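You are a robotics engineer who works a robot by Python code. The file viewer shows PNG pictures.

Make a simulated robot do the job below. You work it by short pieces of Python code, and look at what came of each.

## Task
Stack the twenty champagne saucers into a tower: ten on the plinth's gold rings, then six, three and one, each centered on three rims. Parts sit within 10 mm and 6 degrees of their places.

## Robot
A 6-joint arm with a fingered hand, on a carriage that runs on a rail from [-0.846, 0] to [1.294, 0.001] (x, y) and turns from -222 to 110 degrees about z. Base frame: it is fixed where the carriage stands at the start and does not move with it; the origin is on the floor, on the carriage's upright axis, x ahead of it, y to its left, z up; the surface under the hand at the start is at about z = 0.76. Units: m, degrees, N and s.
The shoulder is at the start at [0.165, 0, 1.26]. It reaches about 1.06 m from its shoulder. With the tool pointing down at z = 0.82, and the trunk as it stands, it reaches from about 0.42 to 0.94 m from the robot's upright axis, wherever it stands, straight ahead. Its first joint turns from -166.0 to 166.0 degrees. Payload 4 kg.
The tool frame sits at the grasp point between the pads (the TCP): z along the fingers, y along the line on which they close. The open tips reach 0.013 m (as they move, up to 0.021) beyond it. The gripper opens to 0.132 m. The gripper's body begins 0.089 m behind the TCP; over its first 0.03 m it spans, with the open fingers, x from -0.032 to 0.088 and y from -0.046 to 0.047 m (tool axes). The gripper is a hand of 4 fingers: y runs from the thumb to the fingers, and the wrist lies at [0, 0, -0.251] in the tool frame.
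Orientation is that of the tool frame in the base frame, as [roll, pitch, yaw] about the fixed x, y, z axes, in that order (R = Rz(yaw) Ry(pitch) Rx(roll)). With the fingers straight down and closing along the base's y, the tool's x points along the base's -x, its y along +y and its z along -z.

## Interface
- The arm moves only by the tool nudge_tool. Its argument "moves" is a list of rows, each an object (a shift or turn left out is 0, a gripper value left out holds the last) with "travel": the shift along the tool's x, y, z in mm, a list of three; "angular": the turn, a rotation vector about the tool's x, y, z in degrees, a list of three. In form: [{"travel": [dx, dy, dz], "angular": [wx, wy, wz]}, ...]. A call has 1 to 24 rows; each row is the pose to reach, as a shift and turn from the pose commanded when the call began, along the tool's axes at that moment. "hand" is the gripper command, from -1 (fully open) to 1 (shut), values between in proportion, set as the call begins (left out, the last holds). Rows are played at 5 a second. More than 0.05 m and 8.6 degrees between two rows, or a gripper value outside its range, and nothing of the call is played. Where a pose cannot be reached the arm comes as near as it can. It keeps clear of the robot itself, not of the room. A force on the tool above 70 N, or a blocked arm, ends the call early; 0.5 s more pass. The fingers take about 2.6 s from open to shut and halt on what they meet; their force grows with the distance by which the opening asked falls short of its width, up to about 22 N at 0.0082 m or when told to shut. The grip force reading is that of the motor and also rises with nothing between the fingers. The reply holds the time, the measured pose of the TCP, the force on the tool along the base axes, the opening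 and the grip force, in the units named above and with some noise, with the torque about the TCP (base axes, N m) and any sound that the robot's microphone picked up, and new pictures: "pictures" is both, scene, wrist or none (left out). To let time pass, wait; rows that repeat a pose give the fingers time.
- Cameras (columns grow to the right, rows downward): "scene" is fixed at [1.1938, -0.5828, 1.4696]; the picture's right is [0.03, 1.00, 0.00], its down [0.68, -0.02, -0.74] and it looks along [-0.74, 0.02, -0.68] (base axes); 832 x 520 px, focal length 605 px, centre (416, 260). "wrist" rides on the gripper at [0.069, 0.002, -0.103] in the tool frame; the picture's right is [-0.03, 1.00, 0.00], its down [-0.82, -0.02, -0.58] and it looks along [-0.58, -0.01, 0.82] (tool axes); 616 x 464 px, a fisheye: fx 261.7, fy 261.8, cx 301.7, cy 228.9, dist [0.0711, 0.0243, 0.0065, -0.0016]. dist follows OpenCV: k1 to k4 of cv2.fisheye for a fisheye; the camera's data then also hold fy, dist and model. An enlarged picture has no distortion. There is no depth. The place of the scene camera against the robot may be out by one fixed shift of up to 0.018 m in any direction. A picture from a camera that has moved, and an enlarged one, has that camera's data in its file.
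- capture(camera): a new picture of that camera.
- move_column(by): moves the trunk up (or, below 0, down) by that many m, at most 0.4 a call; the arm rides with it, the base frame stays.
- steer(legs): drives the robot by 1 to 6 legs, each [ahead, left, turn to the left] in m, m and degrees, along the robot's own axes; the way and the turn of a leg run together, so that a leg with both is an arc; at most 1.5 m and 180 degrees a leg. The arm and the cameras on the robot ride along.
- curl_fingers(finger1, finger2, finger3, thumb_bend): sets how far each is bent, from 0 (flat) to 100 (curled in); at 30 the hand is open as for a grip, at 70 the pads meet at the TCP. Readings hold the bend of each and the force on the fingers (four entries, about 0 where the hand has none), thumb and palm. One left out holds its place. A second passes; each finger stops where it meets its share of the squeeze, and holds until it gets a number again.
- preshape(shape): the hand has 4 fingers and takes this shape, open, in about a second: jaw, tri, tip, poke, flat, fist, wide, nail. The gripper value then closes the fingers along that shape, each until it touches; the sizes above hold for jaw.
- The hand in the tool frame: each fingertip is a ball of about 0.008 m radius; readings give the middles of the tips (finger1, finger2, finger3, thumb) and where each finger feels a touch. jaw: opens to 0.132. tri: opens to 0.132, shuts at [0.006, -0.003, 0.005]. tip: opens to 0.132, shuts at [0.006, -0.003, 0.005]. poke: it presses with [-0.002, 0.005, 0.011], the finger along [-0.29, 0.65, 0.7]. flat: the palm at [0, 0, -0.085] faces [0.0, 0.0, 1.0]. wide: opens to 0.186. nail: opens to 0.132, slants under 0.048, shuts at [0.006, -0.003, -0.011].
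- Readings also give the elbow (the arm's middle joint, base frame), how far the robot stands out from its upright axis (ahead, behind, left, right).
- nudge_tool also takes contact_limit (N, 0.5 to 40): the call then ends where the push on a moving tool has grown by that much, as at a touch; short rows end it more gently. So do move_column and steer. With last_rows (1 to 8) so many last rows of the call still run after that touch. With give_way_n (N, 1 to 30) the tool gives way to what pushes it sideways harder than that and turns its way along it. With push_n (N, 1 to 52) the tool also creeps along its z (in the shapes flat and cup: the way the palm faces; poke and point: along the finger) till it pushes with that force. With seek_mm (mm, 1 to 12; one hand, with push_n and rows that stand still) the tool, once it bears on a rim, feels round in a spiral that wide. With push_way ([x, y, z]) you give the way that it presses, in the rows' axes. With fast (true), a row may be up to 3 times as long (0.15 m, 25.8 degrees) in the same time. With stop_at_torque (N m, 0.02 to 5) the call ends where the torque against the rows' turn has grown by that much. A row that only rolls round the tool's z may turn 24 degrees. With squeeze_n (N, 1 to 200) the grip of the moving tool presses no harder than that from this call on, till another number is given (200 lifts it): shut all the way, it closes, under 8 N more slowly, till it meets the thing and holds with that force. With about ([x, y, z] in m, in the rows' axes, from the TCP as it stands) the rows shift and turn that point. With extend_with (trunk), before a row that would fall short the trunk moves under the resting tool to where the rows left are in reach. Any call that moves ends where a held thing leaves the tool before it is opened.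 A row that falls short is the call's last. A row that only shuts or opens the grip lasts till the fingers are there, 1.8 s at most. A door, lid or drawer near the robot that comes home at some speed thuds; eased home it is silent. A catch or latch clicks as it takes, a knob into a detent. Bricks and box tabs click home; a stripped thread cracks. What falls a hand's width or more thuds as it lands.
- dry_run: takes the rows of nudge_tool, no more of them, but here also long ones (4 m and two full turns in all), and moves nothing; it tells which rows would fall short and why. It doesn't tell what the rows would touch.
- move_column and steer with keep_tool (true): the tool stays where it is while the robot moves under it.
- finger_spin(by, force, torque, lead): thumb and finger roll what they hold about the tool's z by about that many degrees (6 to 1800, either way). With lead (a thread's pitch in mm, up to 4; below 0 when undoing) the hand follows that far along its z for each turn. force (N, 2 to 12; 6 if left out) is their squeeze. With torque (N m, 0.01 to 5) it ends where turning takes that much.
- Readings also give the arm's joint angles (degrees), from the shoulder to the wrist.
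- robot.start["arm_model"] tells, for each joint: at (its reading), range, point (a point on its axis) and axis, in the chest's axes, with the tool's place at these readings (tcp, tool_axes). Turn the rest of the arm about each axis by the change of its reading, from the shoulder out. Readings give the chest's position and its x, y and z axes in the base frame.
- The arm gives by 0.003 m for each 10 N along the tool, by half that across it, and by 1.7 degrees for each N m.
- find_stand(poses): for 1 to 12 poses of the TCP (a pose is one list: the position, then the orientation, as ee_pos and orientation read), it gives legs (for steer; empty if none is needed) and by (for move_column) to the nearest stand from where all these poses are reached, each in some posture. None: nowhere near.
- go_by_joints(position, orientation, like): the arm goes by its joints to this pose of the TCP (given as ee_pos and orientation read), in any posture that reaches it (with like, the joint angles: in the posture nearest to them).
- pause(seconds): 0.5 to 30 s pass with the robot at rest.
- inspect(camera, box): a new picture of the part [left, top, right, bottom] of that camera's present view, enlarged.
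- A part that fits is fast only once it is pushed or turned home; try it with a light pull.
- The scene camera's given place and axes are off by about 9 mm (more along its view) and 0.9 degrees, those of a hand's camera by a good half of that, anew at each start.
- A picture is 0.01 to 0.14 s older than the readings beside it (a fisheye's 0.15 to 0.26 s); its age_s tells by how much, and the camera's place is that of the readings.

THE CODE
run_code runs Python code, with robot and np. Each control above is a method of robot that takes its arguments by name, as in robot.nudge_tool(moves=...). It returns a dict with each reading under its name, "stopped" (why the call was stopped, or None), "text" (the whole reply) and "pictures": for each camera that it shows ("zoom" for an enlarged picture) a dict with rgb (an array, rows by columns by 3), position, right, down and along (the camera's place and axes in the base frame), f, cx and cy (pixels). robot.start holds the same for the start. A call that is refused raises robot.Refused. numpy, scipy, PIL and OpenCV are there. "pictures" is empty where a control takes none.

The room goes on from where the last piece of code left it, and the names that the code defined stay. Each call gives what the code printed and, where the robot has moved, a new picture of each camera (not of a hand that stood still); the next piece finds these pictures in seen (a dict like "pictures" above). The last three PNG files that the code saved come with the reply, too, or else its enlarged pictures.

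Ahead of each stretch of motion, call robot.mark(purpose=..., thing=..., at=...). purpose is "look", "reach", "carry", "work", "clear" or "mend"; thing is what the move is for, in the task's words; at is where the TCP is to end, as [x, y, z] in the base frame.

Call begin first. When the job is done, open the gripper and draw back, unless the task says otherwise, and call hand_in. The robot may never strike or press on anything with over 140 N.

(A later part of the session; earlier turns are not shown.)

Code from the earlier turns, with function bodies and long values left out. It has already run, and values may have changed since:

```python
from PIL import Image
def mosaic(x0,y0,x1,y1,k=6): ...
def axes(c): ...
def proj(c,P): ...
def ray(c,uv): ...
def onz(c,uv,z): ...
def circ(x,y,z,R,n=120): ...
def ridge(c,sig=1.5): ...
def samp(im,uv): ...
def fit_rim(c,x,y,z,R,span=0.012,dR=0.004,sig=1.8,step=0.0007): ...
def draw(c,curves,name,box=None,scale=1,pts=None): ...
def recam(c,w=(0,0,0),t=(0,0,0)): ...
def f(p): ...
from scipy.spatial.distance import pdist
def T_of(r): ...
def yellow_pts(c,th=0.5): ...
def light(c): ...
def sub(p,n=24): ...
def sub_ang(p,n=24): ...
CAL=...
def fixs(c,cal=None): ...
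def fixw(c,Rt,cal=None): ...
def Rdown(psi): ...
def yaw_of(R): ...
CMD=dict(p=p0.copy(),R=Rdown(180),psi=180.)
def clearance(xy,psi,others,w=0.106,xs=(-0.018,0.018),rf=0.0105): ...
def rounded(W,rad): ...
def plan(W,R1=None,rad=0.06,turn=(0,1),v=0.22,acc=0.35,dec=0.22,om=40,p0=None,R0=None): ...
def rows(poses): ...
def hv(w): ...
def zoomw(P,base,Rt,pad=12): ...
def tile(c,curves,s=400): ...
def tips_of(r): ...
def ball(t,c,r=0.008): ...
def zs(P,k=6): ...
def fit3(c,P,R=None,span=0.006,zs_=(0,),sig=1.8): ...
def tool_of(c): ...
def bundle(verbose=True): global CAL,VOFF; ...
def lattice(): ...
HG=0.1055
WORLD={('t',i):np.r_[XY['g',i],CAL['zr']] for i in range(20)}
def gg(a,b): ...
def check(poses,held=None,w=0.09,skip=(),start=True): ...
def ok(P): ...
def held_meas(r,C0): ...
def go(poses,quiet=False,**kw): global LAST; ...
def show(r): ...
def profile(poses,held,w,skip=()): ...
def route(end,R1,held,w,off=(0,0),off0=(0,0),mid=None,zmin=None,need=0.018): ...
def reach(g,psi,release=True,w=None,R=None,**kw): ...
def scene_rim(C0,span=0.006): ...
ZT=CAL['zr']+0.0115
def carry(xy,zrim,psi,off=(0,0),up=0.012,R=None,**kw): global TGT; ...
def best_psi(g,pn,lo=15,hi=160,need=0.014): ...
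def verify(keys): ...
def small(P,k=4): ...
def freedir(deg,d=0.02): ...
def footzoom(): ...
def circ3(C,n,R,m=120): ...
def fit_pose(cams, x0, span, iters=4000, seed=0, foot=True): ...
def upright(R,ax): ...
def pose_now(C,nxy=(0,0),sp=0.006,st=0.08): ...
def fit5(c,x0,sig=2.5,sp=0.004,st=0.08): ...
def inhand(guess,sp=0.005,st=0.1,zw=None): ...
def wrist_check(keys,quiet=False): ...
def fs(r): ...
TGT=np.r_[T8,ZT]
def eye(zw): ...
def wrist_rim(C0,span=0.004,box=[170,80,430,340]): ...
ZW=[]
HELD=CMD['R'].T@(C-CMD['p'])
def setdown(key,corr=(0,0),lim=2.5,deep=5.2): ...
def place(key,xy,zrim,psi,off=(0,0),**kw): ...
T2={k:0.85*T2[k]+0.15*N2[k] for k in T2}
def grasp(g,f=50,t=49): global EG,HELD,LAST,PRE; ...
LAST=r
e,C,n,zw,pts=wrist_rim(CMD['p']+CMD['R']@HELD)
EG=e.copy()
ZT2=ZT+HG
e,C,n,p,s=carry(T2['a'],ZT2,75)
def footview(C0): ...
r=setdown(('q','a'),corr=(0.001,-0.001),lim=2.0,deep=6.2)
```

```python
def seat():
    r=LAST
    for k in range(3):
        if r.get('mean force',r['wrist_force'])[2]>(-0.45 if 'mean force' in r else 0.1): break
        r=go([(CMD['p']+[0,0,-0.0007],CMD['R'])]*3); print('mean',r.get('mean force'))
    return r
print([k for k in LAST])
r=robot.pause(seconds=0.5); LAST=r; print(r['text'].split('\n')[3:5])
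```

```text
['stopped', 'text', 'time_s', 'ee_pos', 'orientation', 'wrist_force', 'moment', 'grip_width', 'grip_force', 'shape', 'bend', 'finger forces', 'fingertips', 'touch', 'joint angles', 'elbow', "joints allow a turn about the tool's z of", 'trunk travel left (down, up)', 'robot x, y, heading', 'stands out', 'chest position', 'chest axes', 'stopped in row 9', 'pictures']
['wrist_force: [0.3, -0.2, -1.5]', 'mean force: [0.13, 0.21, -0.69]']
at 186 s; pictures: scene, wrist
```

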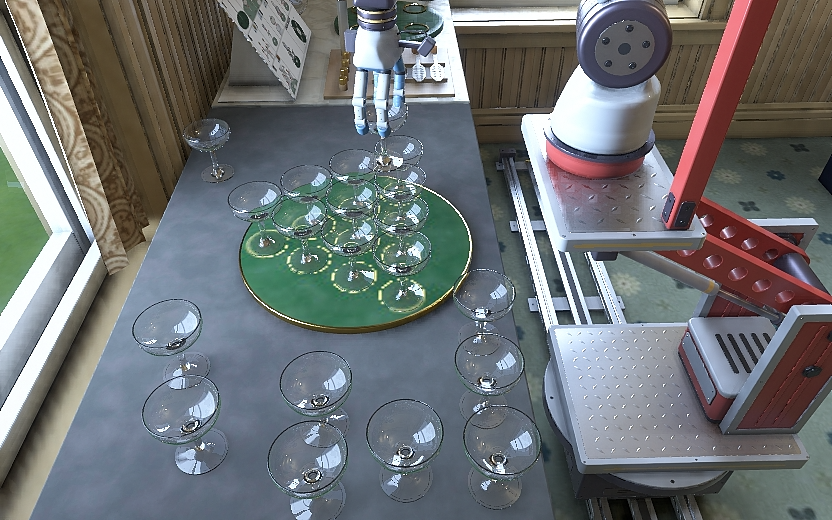

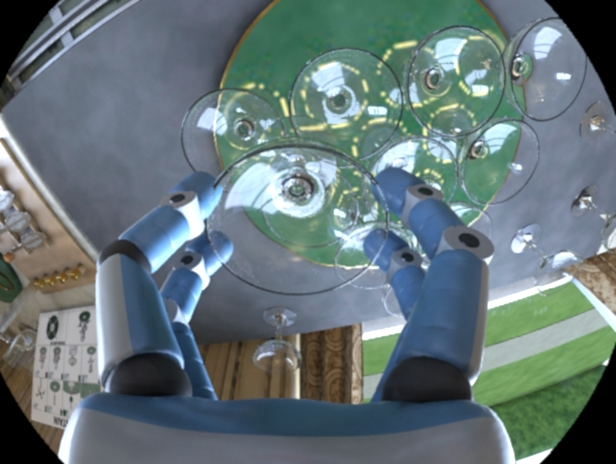

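```python
reach(0,best_psi(0,90,lo=40,hi=120))
def verify3(keys):
    for k in keys:
        p,s,pts=scene_rim(WORLD[k],span=0.006); print(k,'err',((p[:2]-WORLD[k][:2])*1000).round(1),'R %.4f n %d'%(p[2],p[3]))
verify3([('q','a'),('p',0),('p',1),('p',4)]); footview(WORLD['q','a'])
Image.open('a.png').crop((520,0,1352,520)).save('a.png')
```

```text
glass 0 psi 82 clear 0.1657
route z 1.007 r 0.10 rows 17 start [0.0066 1.    ] end [0.0084 1.    ]
t 190.6 pos [0.1111, -0.9604, 0.8617] dev [ 1.3  0.4 -0.3] [179.9, 0.1, 82.2] F [0.4, -0.6, 0.0] w 0.1062 ff [0.1, 0.0, 0.1, 0.0, 0.0, 0.0] 
('q', 'a') err [-1.8 -0.1] R 0.0441 n 176
('p', 0) err [0. 0.] R 0.0441 n 136
('p', 1) err [0. 0.] R 0.0441 n 146
('p', 4) err [0. 0.] R 0.0441 n 144
at 191 s; pictures: scene, wrist, a.png
```

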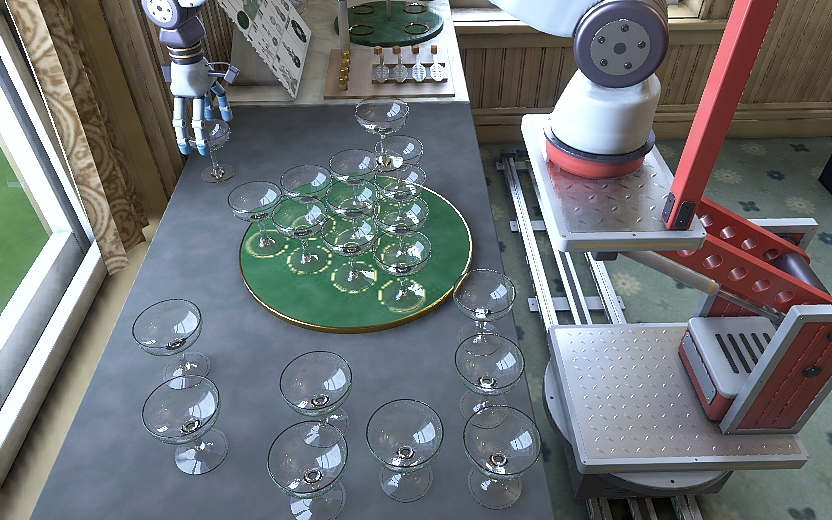

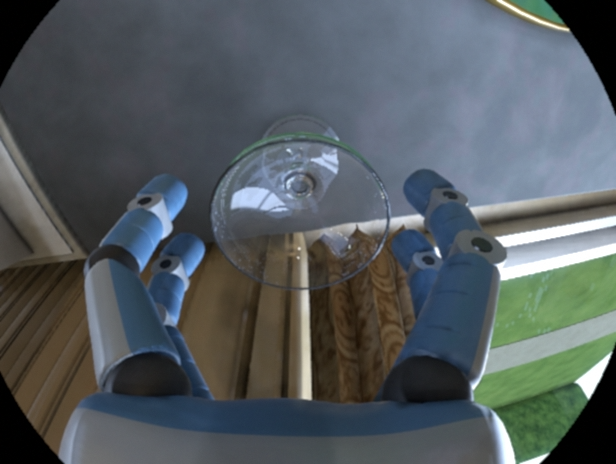

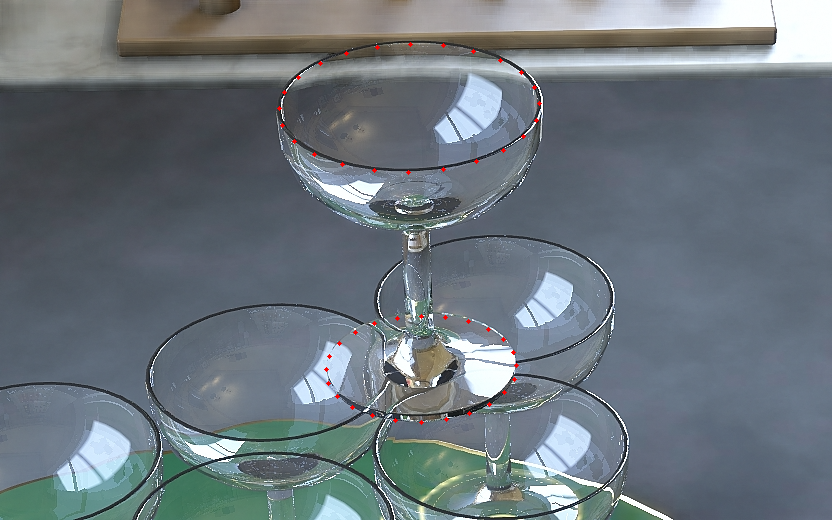

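```python
def grasp(g,f=50,t=47):
    global HELD,PRE,LAST,EG
    e,C,n,zw,pts=wrist_rim(WORLD['t',g]); print('before grip',e,n); PRE=e
    assert n>60 and np.hypot(*e[:2])<0.004 and -0.005<e[2]<0.0025, 'off centre'
    robot.mark(purpose='reach',thing='champagne saucer',at=[float(a) for a in CMD['p']])
    r=robot.curl_fingers(finger1=f,finger2=f,finger3=f,thumb_bend=t); show(r)
    for k in range(2):
        if sum(np.array(r['finger forces'])[[0,1,2,4]])<7: r=robot.pause(seconds=0.7); show(r)
    LAST=r
    e,C,n,zw,pts=wrist_rim(WORLD['t',g]); ft=np.array(r['fingertips']); print('gripped',e,n,'tips',ft[:,1],'gf',r['grip_force'],r['bend'])
    HELD=np.r_[e[:2],CMD['R'][:,2]@(WORLD['t',g]-CMD['p'])]; EG=e.copy(); WORLD.pop(('t',g))
    F=np.array(r['finger forces'])[[0,1,2,4]]
    Image.fromarray(np.hstack([z['rgb'][100:520:2,60:560:2] for z in ZW[-2:]])).save('b.png')
    assert 0.072<r['grip_width']<0.084 and n>50 and F.min()>0.6 and F.sum()>6,'grip'
    return r
grasp(0)
```

```text
before grip [0.0003 0.0007 0.0009] 104.0
t 191.9 pos [0.111, -0.9604, 0.8614] dev [ 1.2  0.4 -0.6] [179.9, 0.1, 82.2] F [-0.1, -0.2, -0.5] w 0.0791 ff [1.7, 0.3, 1.8, 0.0, 0.0, 0.0] 
t 192.6 pos [0.1109, -0.9605, 0.8612] dev [ 1.1  0.3 -0.8] [179.9, 0.1, 82.2] F [-0.3, 0.2, 0.4] w 0.0775 ff [2.2, 2.0, 3.1, 0.1, 1.3, 0.1] 
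gripped [ 0.0001 -0.0018 -0.0005] 105.0 tips [ 0.0463  0.0453 -0.0457 -0.0457] gf 4.2 [47.0, 47.0, 47.0, 47.0]
at 193 s; pictures: scene, wrist, b.png
```

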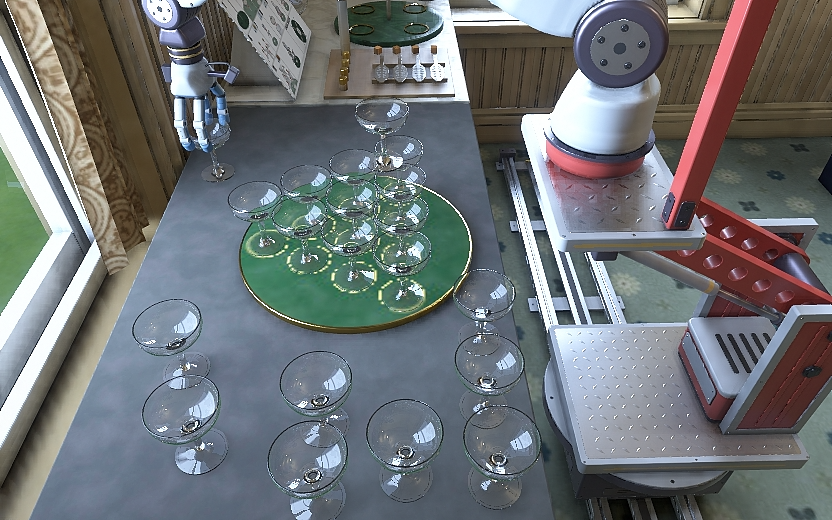

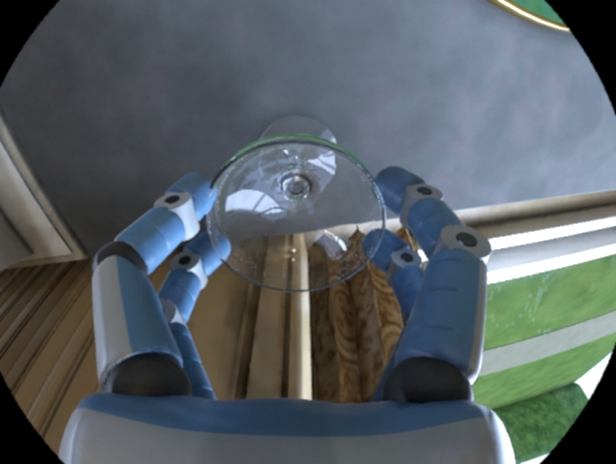

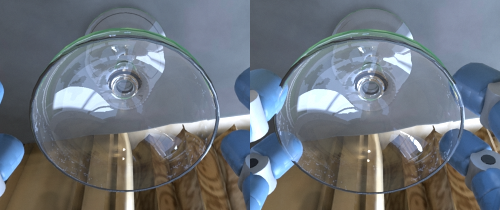

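```python
place(('q','d'),T2['d'],ZT2,90,off=freedir(-60))
reach(11,best_psi(11,30,lo=15,hi=120))
verify3([('q','a'),('q','d'),('p',7),('p',5)]); small([0.353,-0.68,0.89],3.2)
```

```text
route z 1.021 r 0.10 rows 16 start [1. 1.] end [0.0089 0.0047]
t 196.2 pos [0.3071, -0.6872, 0.9924] dev [0.2 0.5 1.4] [179.8, 0.1, 89.7] F [0.3, -1.1, -1.6] w 0.0775 ff [2.0, 2.0, 3.0, 0.0, 1.3, 0.0] 
held [ 0.0001 -0.0017 -0.0005] 98.0 wrist err [0.0001 0.0008] scene err [-0.0024 -0.    ] 111.0
moved in hand [0.  0.1 0. ]
t 198.2 pos [0.3066, -0.6879, 0.9797] dev [-0.6  0.1  0. ] [179.8, 0.1, 89.7] F [-0.3, -0.8, 0.1] w 0.0774 ff [2.2, 2.2, 3.1, 0.0, 1.4, 0.0] stopped in row 8: 
touch at 0.7 mm from the expected height
glass 11 psi 60 clear 0.0435
route z 1.010 r 0.04 rows 18 start [0.0062 1.    ] end [0.0084 1.    ]
t 203.0 pos [0.625, -0.901, 0.8619] dev [ 1.5  1.1 -0.1] [-179.9, 0.1, 60.3] F [0.2, -0.3, -0.3] w 0.1074 ff [0.0, 0.0, 0.0, 0.1, 0.1, 0.0] 
('q', 'a') err [-1.8 -0.1] R 0.0441 n 179
('q', 'd') err [-2.  -0.5] R 0.0441 n 179
('p', 7) err [0.  0.1] R 0.0441 n 142
('p', 5) err [0. 0.] R 0.0441 n 145
at 203 s; pictures: scene, wrist, b.png, a.png
```

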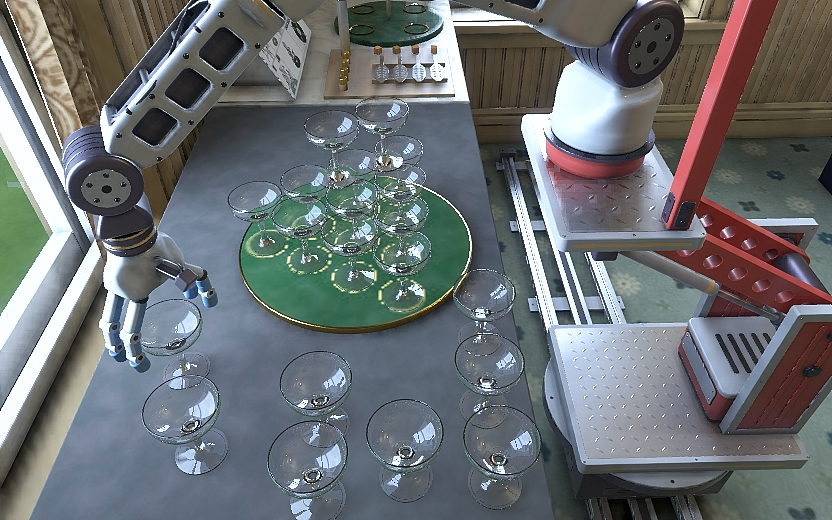

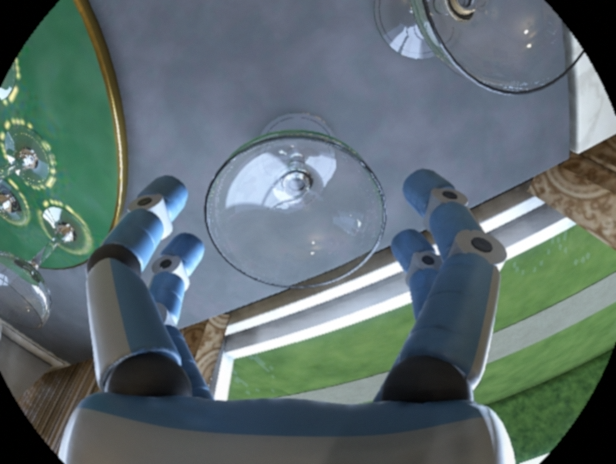

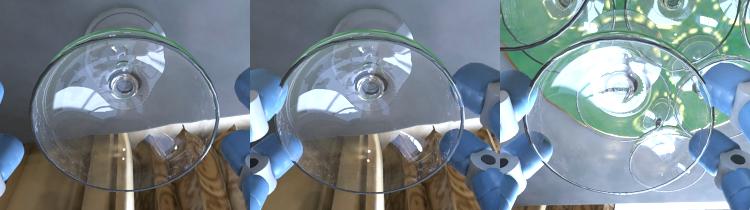

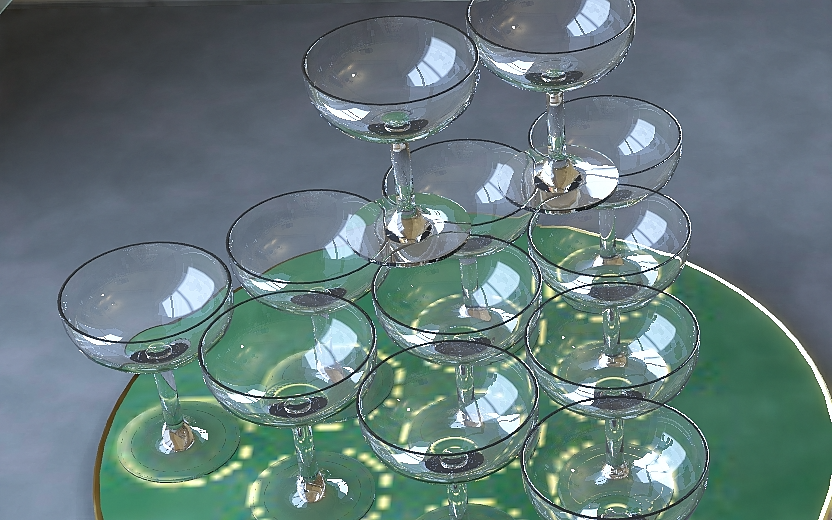

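```python
HG=0.1065; ZT2=ZT+HG
for k in (('q','a'),('q','d')): WORLD[k][2]=ZT2
verify([('q','a'),('q','d')])
grasp(11,t=47.5); place(('q','b'),T2['b'],ZT2,30,off=freedir(30))
reach(12,best_psi(12,150,lo=15,hi=150))
verify([('q','a'),('q','d'),('q','b')]); verify3([('p',2),('p',5)]); small([0.353,-0.68,0.89],3.2)
```

```text
('q', 'a') err vs target [ 0.  -0.1] R 0.0441 n 178
('q', 'd') err vs target [-0.3 -0.3] R 0.0440 n 179
before grip [ 0.0023 -0.0006 -0.0003] 124.0
t 204.2 pos [0.6251, -0.901, 0.862] dev [1.6 1.1 0. ] [-179.9, 0.1, 60.3] F [0.4, 0.0, -0.1] w 0.0792 ff [2.1, 0.2, 1.2, 0.1, 0.9, 0.0] 
t 204.9 pos [0.6249, -0.901, 0.8616] dev [ 1.4  1.1 -0.4] [-179.9, 0.1, 60.3] F [0.3, 0.5, 0.0] w 0.0774 ff [3.2, 1.0, 1.6, 0.0, 2.3, 0.1] 
gripped [ 0.0024 -0.0006 -0.0037] 108.0 tips [ 0.0471  0.0454 -0.0477 -0.0457] gf 3.9 [46.0, 47.0, 46.0, 47.0]
route z 1.022 r 0.10 rows 17 start [0.0478 0.0523] end [0.0081 0.0057]
t 208.7 pos [0.3512, -0.6079, 0.9924] dev [ 0.2 -0.1  0.4] [-180.0, -0.1, 30.1] F [0.3, 0.7, -2.3] w 0.0775 ff [3.0, 1.0, 1.8, 0.0, 2.3, 0.0] 
held [ 0.0004 -0.0016  0.0006] 131.0 wrist err [-0.0027 -0.0011] scene err [-0.0038 -0.0005] 85.0
moved in hand [-2.  -1.   4.3]
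Traceback (most recent call last):
  File "code64", line 4, in <module>
    grasp(11,t=47.5); place(('q','b'),T2['b'],ZT2,30,off=freedir(30))
                      ~~~~~^^^^^^^^^^^^^^^^^^^^^^^^^^^^^^^^^^^^^^^^^^
  File "code53", line 18, in place
    assert max(n,p[3])>50 and np.hypot(*err)<0.0045 and abs(ew-es)[1]<0.004 and np.abs(e-EG).max()<0.003 and LAST['grip_width']>0.0725,'check'
           ^^^^^^^^^^^^^^^^^^^^^^^^^^^^^^^^^^^^^^^^^^^^^^^^^^^^^^^^^^^^^^^^^^^^^^^^^^^^^^^^^^^^^^^^^^^^^^^^^^^^^^^^^^^^^^^^^^^^^^^^^^^
AssertionError: check
at 209 s; pictures: scene, wrist, b.png
```

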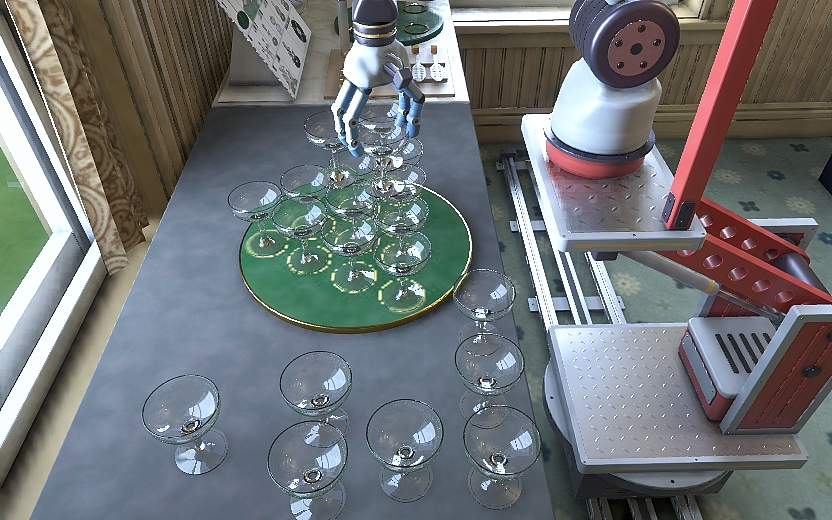

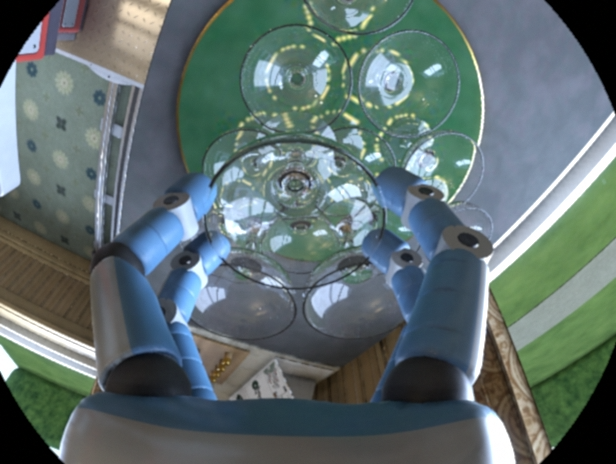

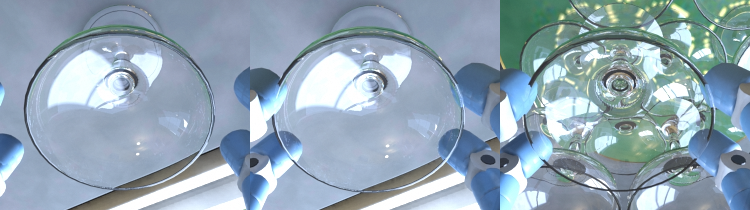

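```python
setdown(('q','b'),corr=(0.0025,0.0007))
reach(12,best_psi(12,150,lo=15,hi=150))
verify([('q','a'),('q','d'),('q','b')]); verify3([('p',2),('p',5)]); small([0.353,-0.68,0.89],3.2)
```

```text
t 210.7 pos [0.3531, -0.6072, 0.981] dev [-0.4 -0.1 -0. ] [-179.9, -0.1, 30.1] F [0.5, 0.2, 0.3] w 0.0775 ff [2.9, 1.0, 1.7, 0.0, 2.3, 0.1] stopped in row 8: 
touch at 1.0 mm from the expected height
glass 12 psi 90 clear 0.0867
route z 1.011 r 0.06 rows 19 start [0.0071 1.    ] end [0.0084 1.    ]
t 215.8 pos [0.7572, -0.8495, 0.8611] dev [-0.2  0.3 -0.9] [-179.9, 0.0, 90.0] F [-0.1, -0.2, -0.5] w 0.1084 ff [0.0, 0.0, 0.0, 0.0, 0.1, 0.1] 
('q', 'a') err vs target [ 0. -0.] R 0.0440 n 177
('q', 'd') err vs target [ 0. -0.] R 0.0441 n 180
('q', 'b') err vs target [0.3 0.3] R 0.0441 n 178
('p', 2) err [0. 0.] R 0.0441 n 138
('p', 5) err [-0.1  0.2] R 0.0442 n 114
at 216 s; pictures: scene, wrist, a.png
```

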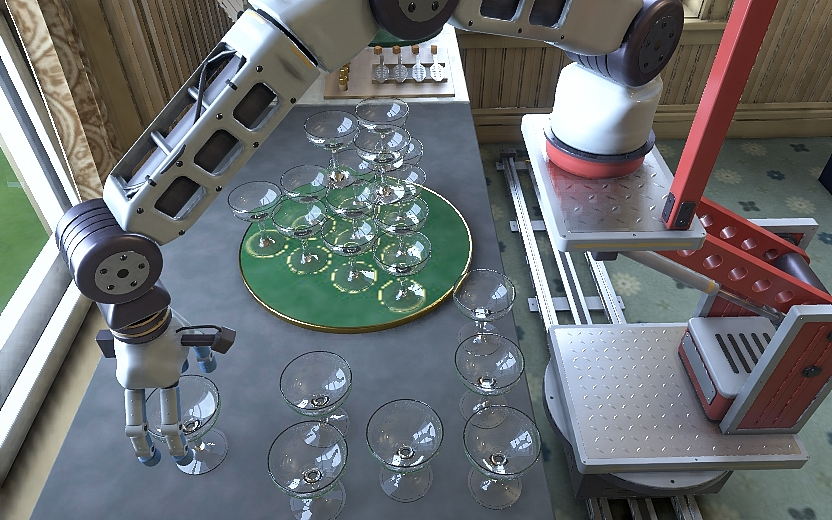

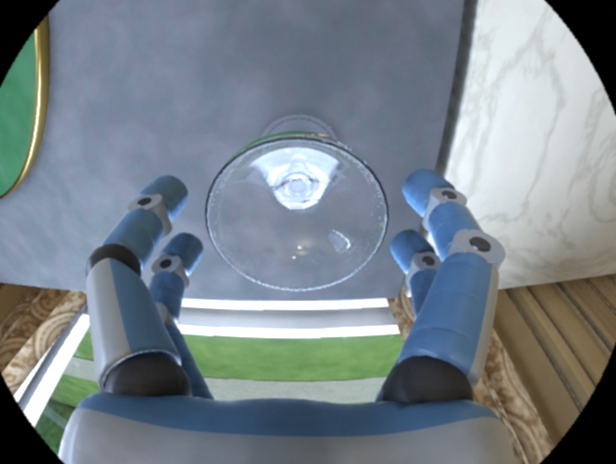

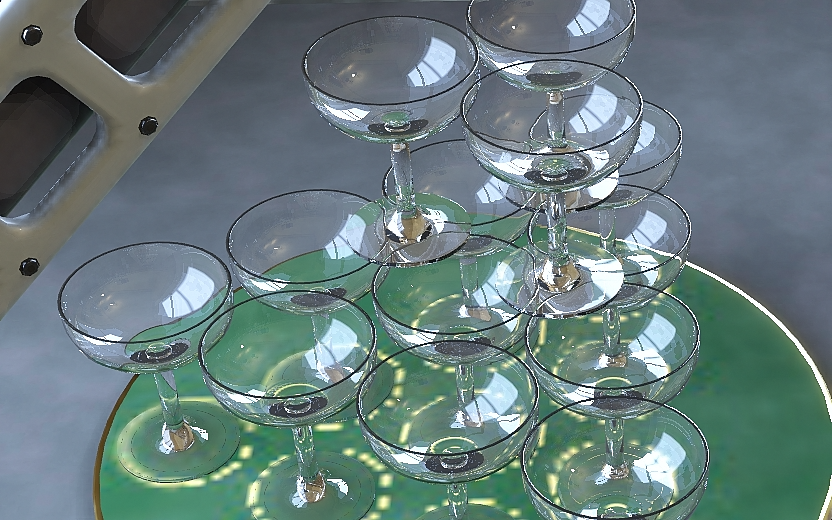

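```python
_grasp=grasp
def grasp(g):
    global EG
    r=_grasp(g,50,47.5); ty=np.array(r['fingertips'])[:,1].mean()-0.0015
    if abs(EG[2]-(PRE[2]-0.0013))>0.0016 or abs(EG[1]-ty)>0.0015:
        EG=np.array([np.clip(PRE[0],-0.0015,0.0015),ty,PRE[2]-0.001]); HELD[:2]=EG[:2]; print('fit doubtful, using',EG)
def place(key,xy,zrim,psi,off=(0,0),**kw):
    w0=LAST['grip_width']
    e,C,n,p,s=carry(xy,zrim,psi,off=off,**kw)
    ew=C[:2]-xy; es=p[:2]-xy
    if n<50: ew=es
    if p[3]<50: es=ew
    err=np.array([0.8*ew[0]+0.2*es[0],0.3*ew[1]+0.7*es[1]]); print('moved in hand',((e-EG)*1000).round(1))
    Image.fromarray(np.hstack([z['rgb'][100:520:2,60:560:2] for z in ZW[-3:]])).save('b.png')
    assert max(n,p[3])>50 and np.hypot(*err)<0.0045 and abs(ew-es)[1]<0.004 and np.abs(e-EG).max()<0.0035 and abs(LAST['grip_width']-w0)<0.0015,'check'
    return setdown(key,corr=-err)
grasp(12); place(('q','e'),T2['e'],ZT2,150,off=freedir(-30))
reach(13,best_psi(13,90,lo=15,hi=165))
verify([('q','d'),('q','b'),('q','e')]); small([0.353,-0.68,0.89],3.2)
```

```text
before grip [ 0.0019 -0.0001 -0.002 ] 108.0
t 217.0 pos [0.7573, -0.8494, 0.8611] dev [-0.1  0.4 -0.9] [-179.9, 0.0, 90.0] F [1.1, -0.2, 0.5] w 0.0788 ff [1.3, 0.9, 0.7, 0.1, 1.0, 0.0] 
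t 217.7 pos [0.757, -0.8494, 0.8607] dev [-0.4  0.4 -1.3] [-179.9, 0.0, 90.0] F [-0.9, 0.3, -0.8] w 0.0778 ff [2.2, 1.7, 1.9, 0.1, 2.2, 0.0] 
gripped [ 0.0023 -0.0011 -0.003 ] 91.0 tips [ 0.0473  0.0451 -0.0456 -0.0458] gf 4.0 [46.0, 48.0, 47.0, 47.0]
route z 1.022 r 0.10 rows 17 start [0.0868 0.07  ] end [0.0117 0.0056]
t 221.5 pos [0.4016, -0.6885, 0.9914] dev [-0.6 -0.3 -0.6] [-179.9, 0.1, 150.1] F [0.4, -0.2, -1.6] w 0.0775 ff [2.2, 2.0, 1.8, 0.1, 2.3, 0.0] 
held [ 0.0012 -0.0006 -0.0007] 138.0 wrist err [-0.0003  0.0005] scene err [0.0001 0.0005] 109.0
moved in hand [-1.1  0.5  2.3]
t 223.6 pos [0.4036, -0.6872, 0.9787] dev [1.2 1.5 0. ] [-179.9, 0.2, 149.9] F [0.2, -0.2, -0.4] w 0.0775 ff [2.2, 1.9, 2.0, 0.0, 2.2, 0.1] stopped in row 8: 
touch at -1.3 mm from the expected height
glass 13 psi 147 clear 0.0147
route z 1.009 r 0.10 rows 15 start [0.007 1.   ] end [0.0084 1.    ]
t 227.8 pos [0.7251, -0.6897, 0.8639] dev [-0.4  0.8  1.9] [179.8, 0.0, 147.2] F [0.3, -0.1, 0.1] w 0.1077 ff [0.0, 0.0, 0.0, 0.0, 0.0, 0.1] 
('q', 'd') err vs target [-1.  -1.6] R 0.0453 n 19
('q', 'b') err vs target [ 0.  -0.1] R 0.0441 n 120
('q', 'e') err vs target [0.  1.2] R 0.0432 n 23
at 228 s; pictures: scene, wrist, b.png, a.png
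```

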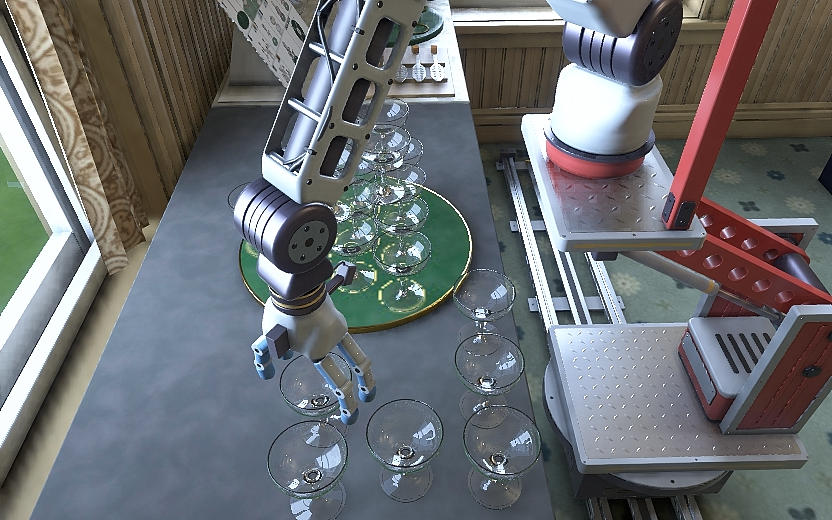

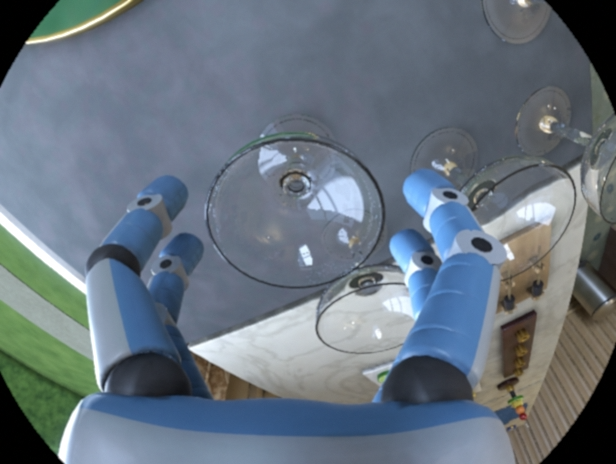

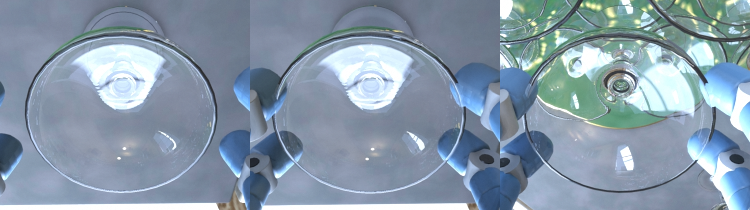

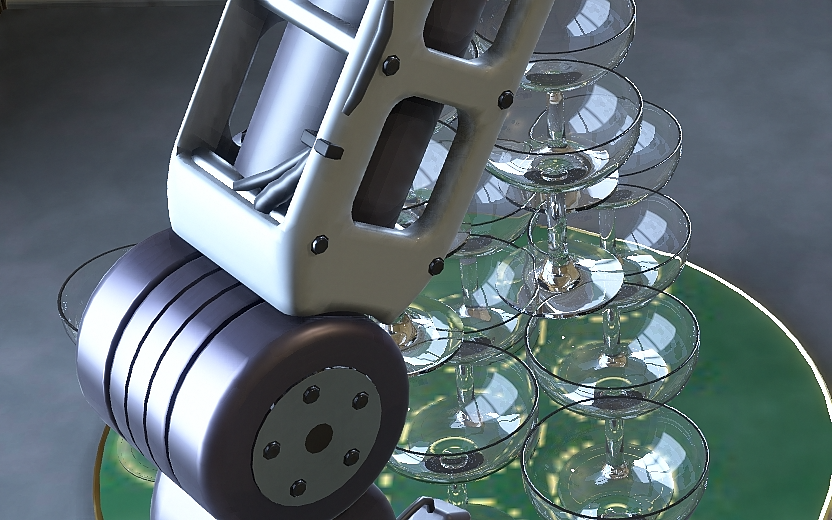

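```python
def trim(g):
    e,C,n,zw,pts=wrist_rim(WORLD['t',g]); print('at the saucer',e,n)
    if n>90 and e[2]>0.0012:
        end=CMD['p']+CMD['R']@np.r_[e[0],e[1]+0.0005,e[2]+0.0005]
        robot.mark(purpose='reach',thing='champagne saucer',at=[float(a) for a in end]); go([(end,CMD['R'])])
trim(13); grasp(13)
e,C,n,p,s=carry(T2['f'],ZT2,90,off=freedir(-90)); print('moved in hand',((e-EG)*1000).round(1))
verify([('q','d'),('q','b'),('q','e')]); footview(CMD['p']+CMD['R']@HELD)
```

```text
at the saucer [ 0.0001 -0.0007  0.002 ] 176.0
t 228.3 pos [0.7257, -0.6894, 0.8609] dev [0.4 1.2 1.4] [179.8, 0.1, 147.2] F [-0.7, 0.1, 0.3] w 0.1077 ff [0.1, 0.0, 0.0, 0.1, 0.0, 0.0] 
before grip [ 0.0001 -0.0003  0.0002] 176.0
t 229.6 pos [0.7257, -0.6893, 0.8607] dev [0.4 1.3 1.2] [179.8, 0.1, 147.2] F [0.5, 0.5, -0.8] w 0.078 ff [0.9, 0.6, 0.7, 0.0, 0.8, 0.0] 
t 230.3 pos [0.7258, -0.6894, 0.8604] dev [0.5 1.2 0.9] [179.8, 0.1, 147.2] F [-0.5, 0.2, 0.6] w 0.0762 ff [2.9, 2.8, 2.9, 0.0, 2.4, 0.0] 
gripped [ 0.0003 -0.0006 -0.002 ] 143.0 tips [ 0.0455  0.0454 -0.0448 -0.0462] gf 5.5 [47.0, 47.0, 47.0, 47.0]
route z 1.020 r 0.10 rows 17 start [0.015 0.015] end [0.009  0.0049]
t 233.9 pos [0.3531, -0.7699, 0.9905] dev [-0.6 -0.2  1. ] [179.8, 0.2, 89.9] F [-0.6, -0.7, -1.5] w 0.076 ff [2.9, 2.8, 3.0, 0.1, 2.5, 0.0] 
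held [ 0.0004 -0.0006 -0.0005] 80.0 wrist err [-0.0018  0.0003] scene err [-0.0005 -0.0001] 101.0
moved in hand [0.1 0.  1.6]
('q', 'd') err vs target [ 0. -0.] R 0.0441 n 179
('q', 'b') err vs target [0.  0.1] R 0.0441 n 178
('q', 'e') err vs target [-0.3 -0.3] R 0.0441 n 178
at 234 s; pictures: scene, wrist, b.png, a.png
```

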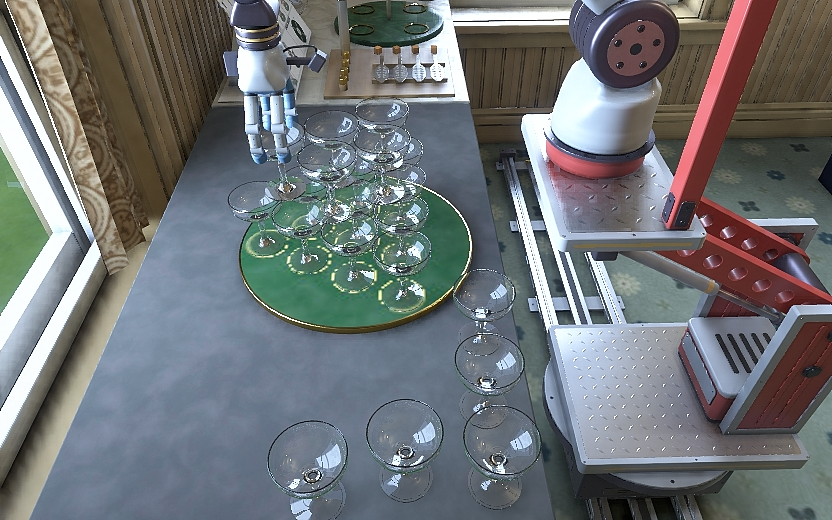

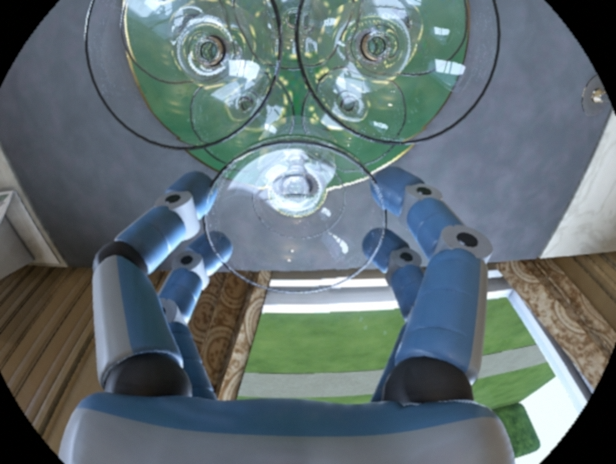

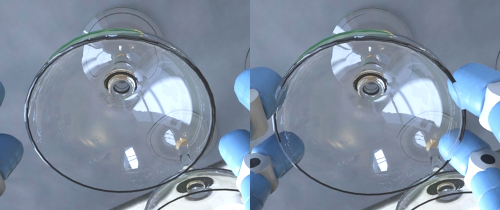

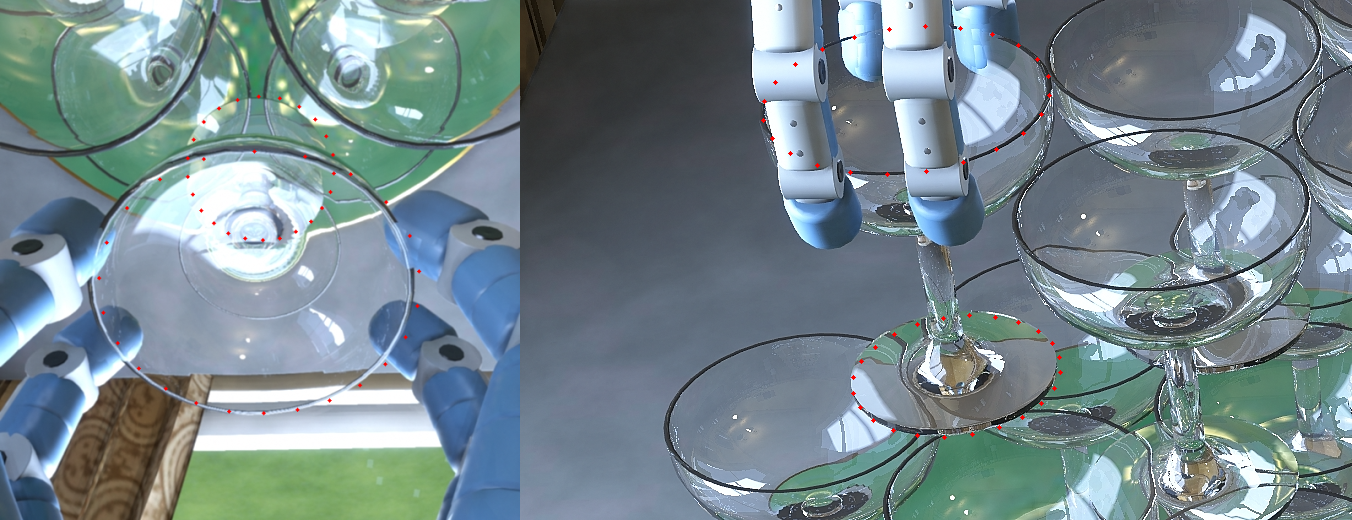

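```python
setdown(('q','f'),corr=(0.001,0.0))
ZG=0.861
reach(17,best_psi(17,30,lo=15,hi=165))
verify([('q','d'),('q','e'),('q','f')]); small([0.353,-0.68,0.89],3.2)
```

```text
t 236.1 pos [0.3558, -0.7688, 0.9791] dev [1.1 0.9 0. ] [179.8, 0.1, 89.9] F [0.5, -1.0, 0.4] w 0.0759 ff [2.8, 3.0, 3.1, 0.1, 2.6, 0.0] stopped in row 8: 
touch at 1.6 mm from the expected height
glass 17 psi 48 clear 0.0145
route z 1.019 r 0.10 rows 17 start [0.0067 1.    ] end [0.0084 1.    ]
t 240.7 pos [0.5802, -0.4617, 0.8612] dev [0.6 0.3 0.2] [179.9, -0.2, 47.8] F [0.6, 0.5, -0.5] w 0.106 ff [0.0, 0.1, 0.0, 0.1, 0.0, 0.0] 
('q', 'd') err vs target [ 0. -0.] R 0.0441 n 180
('q', 'e') err vs target [ 0. -0.] R 0.0441 n 177
('q', 'f') err vs target [-0.3  0.1] R 0.0441 n 177
at 241 s; pictures: scene, wrist, a.png
```

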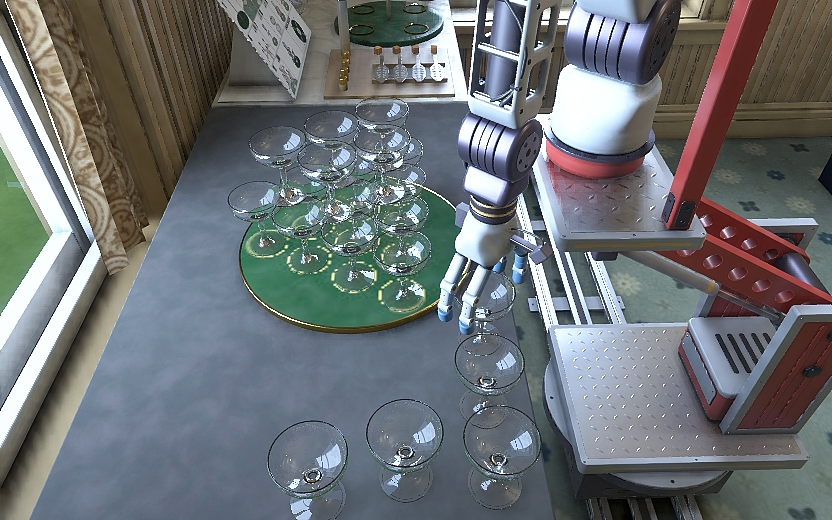

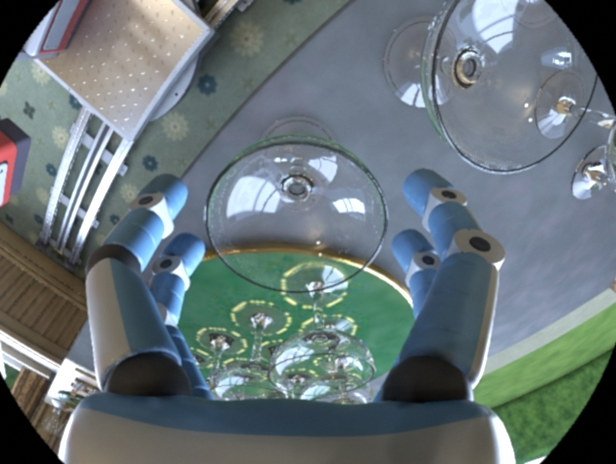

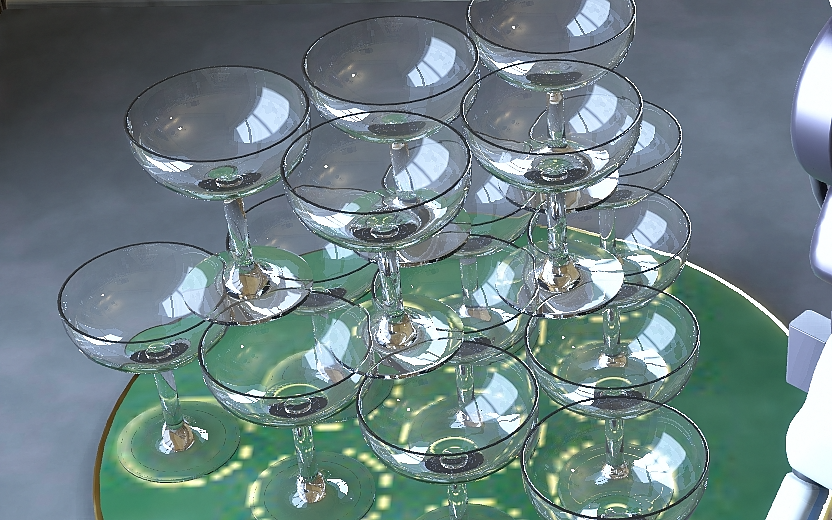

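```python
trim(17); grasp(17); place(('q','c'),T2['c'],ZT2,30,off=freedir(30))
reach(18,best_psi(18,60,lo=15,hi=165))
verify([('q',k) for k in 'abcdef']); small([0.353,-0.68,0.89],3.2)
```

```text
at the saucer [-0.0002 -0.0007 -0.0012] 160.0
before grip [-0.0002 -0.0007 -0.0012] 161.0
t 242.0 pos [0.5803, -0.4618, 0.8613] dev [0.7 0.2 0.3] [179.9, -0.2, 47.8] F [0.2, -0.6, -0.7] w 0.0787 ff [0.5, 0.4, 1.0, 0.0, 0.1, 0.0] 
t 242.7 pos [0.5803, -0.4618, 0.8611] dev [0.7 0.2 0.1] [179.9, -0.2, 47.8] F [0.0, -0.3, 0.0] w 0.0769 ff [2.4, 2.5, 3.7, 0.1, 1.2, 0.1] 
gripped [ 0.0005 -0.0014 -0.0025] 135.0 tips [ 0.0452  0.0453 -0.0462 -0.0472] gf 4.7 [47.0, 48.0, 47.0, 47.0]
route z 1.021 r 0.10 rows 13 start [0.0222 0.0356] end [0.0081 0.0046]
t 245.8 pos [0.4468, -0.6074, 0.9904] dev [-0.2  0.4 -0.6] [180.0, -0.2, 30.0] F [0.4, 0.2, -1.6] w 0.0766 ff [2.5, 2.6, 3.6, 0.0, 1.4, 0.0] 
held [ 0.0005 -0.0016 -0.0023] 116.0 wrist err [-0.0007  0.0005] scene err [-0.0006 -0.0009] 101.0
moved in hand [ 0.  -0.1  0.1]
t 247.9 pos [0.4476, -0.6081, 0.9785] dev [-0.  -0.8  0. ] [180.0, -0.2, 30.0] F [0.5, 1.1, 0.7] w 0.0765 ff [2.4, 2.5, 3.7, 0.1, 1.5, 0.1] stopped in row 8: 
touch at -0.5 mm from the expected height
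glass 18 psi 39 clear 0.0158
route z 1.008 r 0.10 rows 15 start [0.007 1.   ] end [0.0084 1.    ]
t 252.2 pos [0.7054, -0.4695, 0.862] dev [1.4 0.6 1. ] [-180.0, 0.3, 38.8] F [0.2, -0.9, -0.2] w 0.1051 ff [0.1, 0.0, 0.0, 0.1, 0.0, 0.0] 
('q', 'a') err vs target [-0.  0.] R 0.0440 n 178
('q', 'b') err vs target [ 0. -0.] R 0.0441 n 178
('q', 'c') err vs target [-0.4 -0.1] R 0.0441 n 179
('q', 'd') err vs target [-0.  0.] R 0.0441 n 180
('q', 'e') err vs target [-0.  0.] R 0.0441 n 180
('q', 'f') err vs target [ 0. -0.] R 0.0441 n 176
at 252 s; pictures: scene, wrist, b.png, a.png
```

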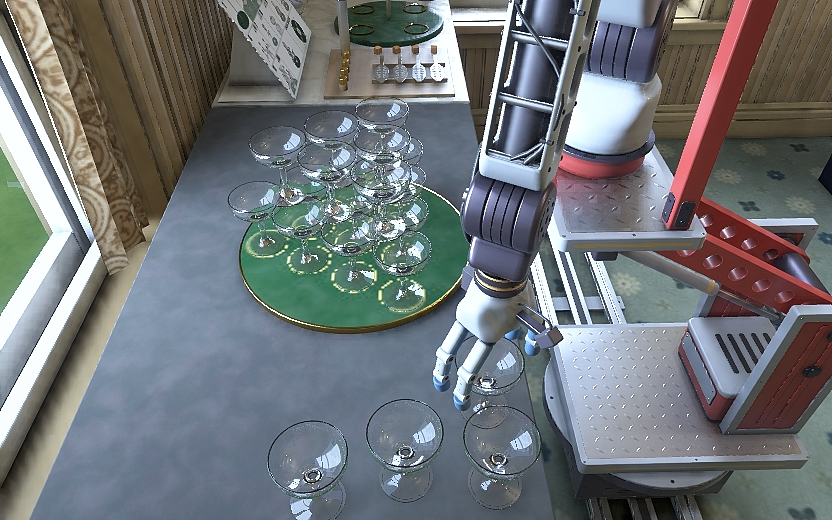

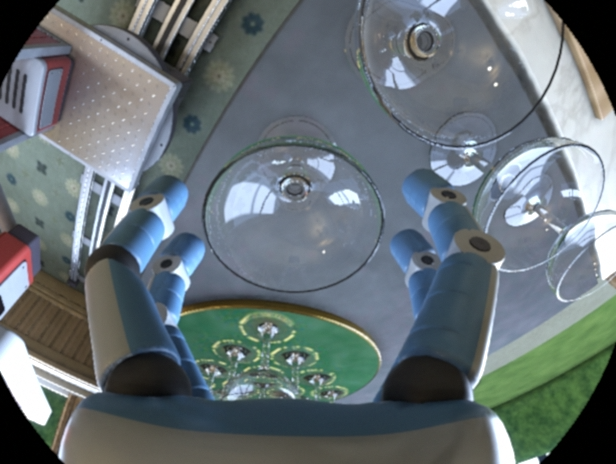

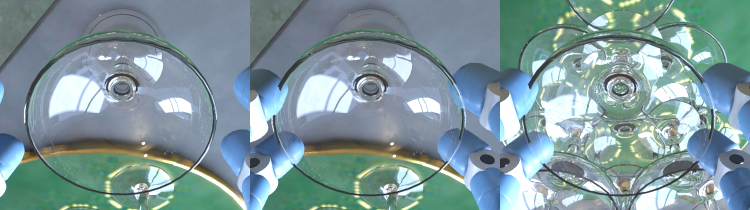

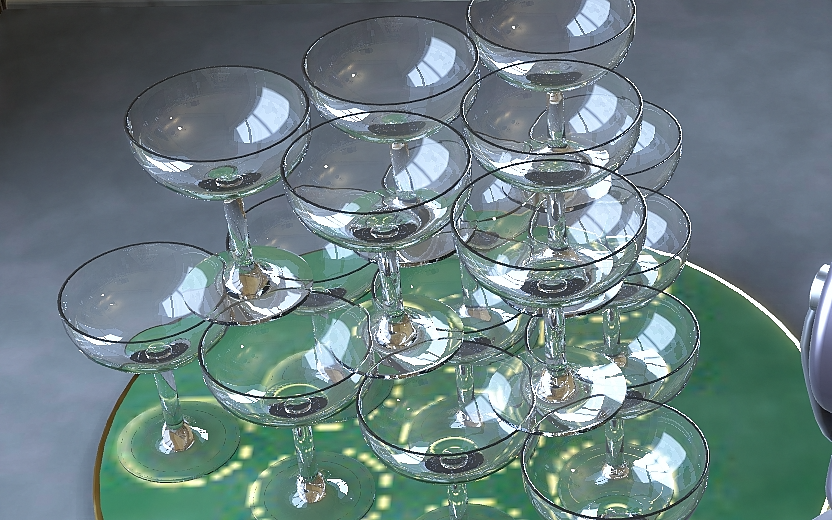

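```python
TRI3={'A':'abd','C':'bce','F':'def'}
T3={k:np.mean([WORLD['q',i][:2] for i in v],0) for k,v in TRI3.items()}; ZT3=ZT2+HG; print(T3,pdist(np.array(list(T3.values()))))
trim(18); grasp(18); place(('s','A'),T3['A'],ZT3,60,need=0.025)
reach(14,best_psi(14,90,lo=15,hi=165),need=0.025)
verify([('s','A')]); small([0.353,-0.68,0.95],2.6)
```

```text
{'A': array([ 0.3054, -0.6334]), 'C': array([ 0.3996, -0.6335]), 'F': array([ 0.3523, -0.7152])} [0.0942 0.0943 0.0944]
at the saucer [-0.0009 -0.0022 -0.0008] 177.0
before grip [-0.0009 -0.0022 -0.0008] 177.0
t 253.5 pos [0.7052, -0.4694, 0.8624] dev [1.2 0.7 1.4] [179.9, 0.3, 38.8] F [-0.3, -0.2, -0.7] w 0.0777 ff [1.3, 0.9, 2.1, 0.0, 0.5, 0.0] 
t 254.2 pos [0.7053, -0.4694, 0.8623] dev [1.3 0.7 1.3] [179.9, 0.3, 38.8] F [-1.3, 0.8, 0.3] w 0.0778 ff [1.6, 0.8, 2.4, 0.0, 0.4, 0.0] 
t 254.9 pos [0.7053, -0.4694, 0.8623] dev [1.3 0.7 1.3] [179.9, 0.3, 38.8] F [-0.6, 0.0, -1.1] w 0.0778 ff [1.6, 0.9, 2.5, 0.0, 0.2, 0.0] 
gripped [-0.0009 -0.0015 -0.0019] 144.0 tips [ 0.0482  0.0457 -0.0475 -0.0464] gf 2.7 [46.0, 47.0, 46.0, 46.0]
Traceback (most recent call last):
  File "code70", line 3, in <module>
    trim(18); grasp(18); place(('s','A'),T3['A'],ZT3,60,need=0.025)
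              ~~~~~^^^^
  File "code66", line 4, in grasp
    r=_grasp(g,50,47.5); ty=np.array(r['fingertips'])[:,1].mean()-0.0015
  File "code62", line 14, in grasp
    assert 0.072<r['grip_width']<0.084 and n>50 and F.min()>0.6 and F.sum()>6,'grip'
           ^^^^^^^^^^^^^^^^^^^^^^^^^^^^^^^^^^^^^^^^^^^^^^^^^^^^^^^^^^^^^^^^^^
AssertionError: grip
at 255 s; pictures: scene, wrist, b.png
```

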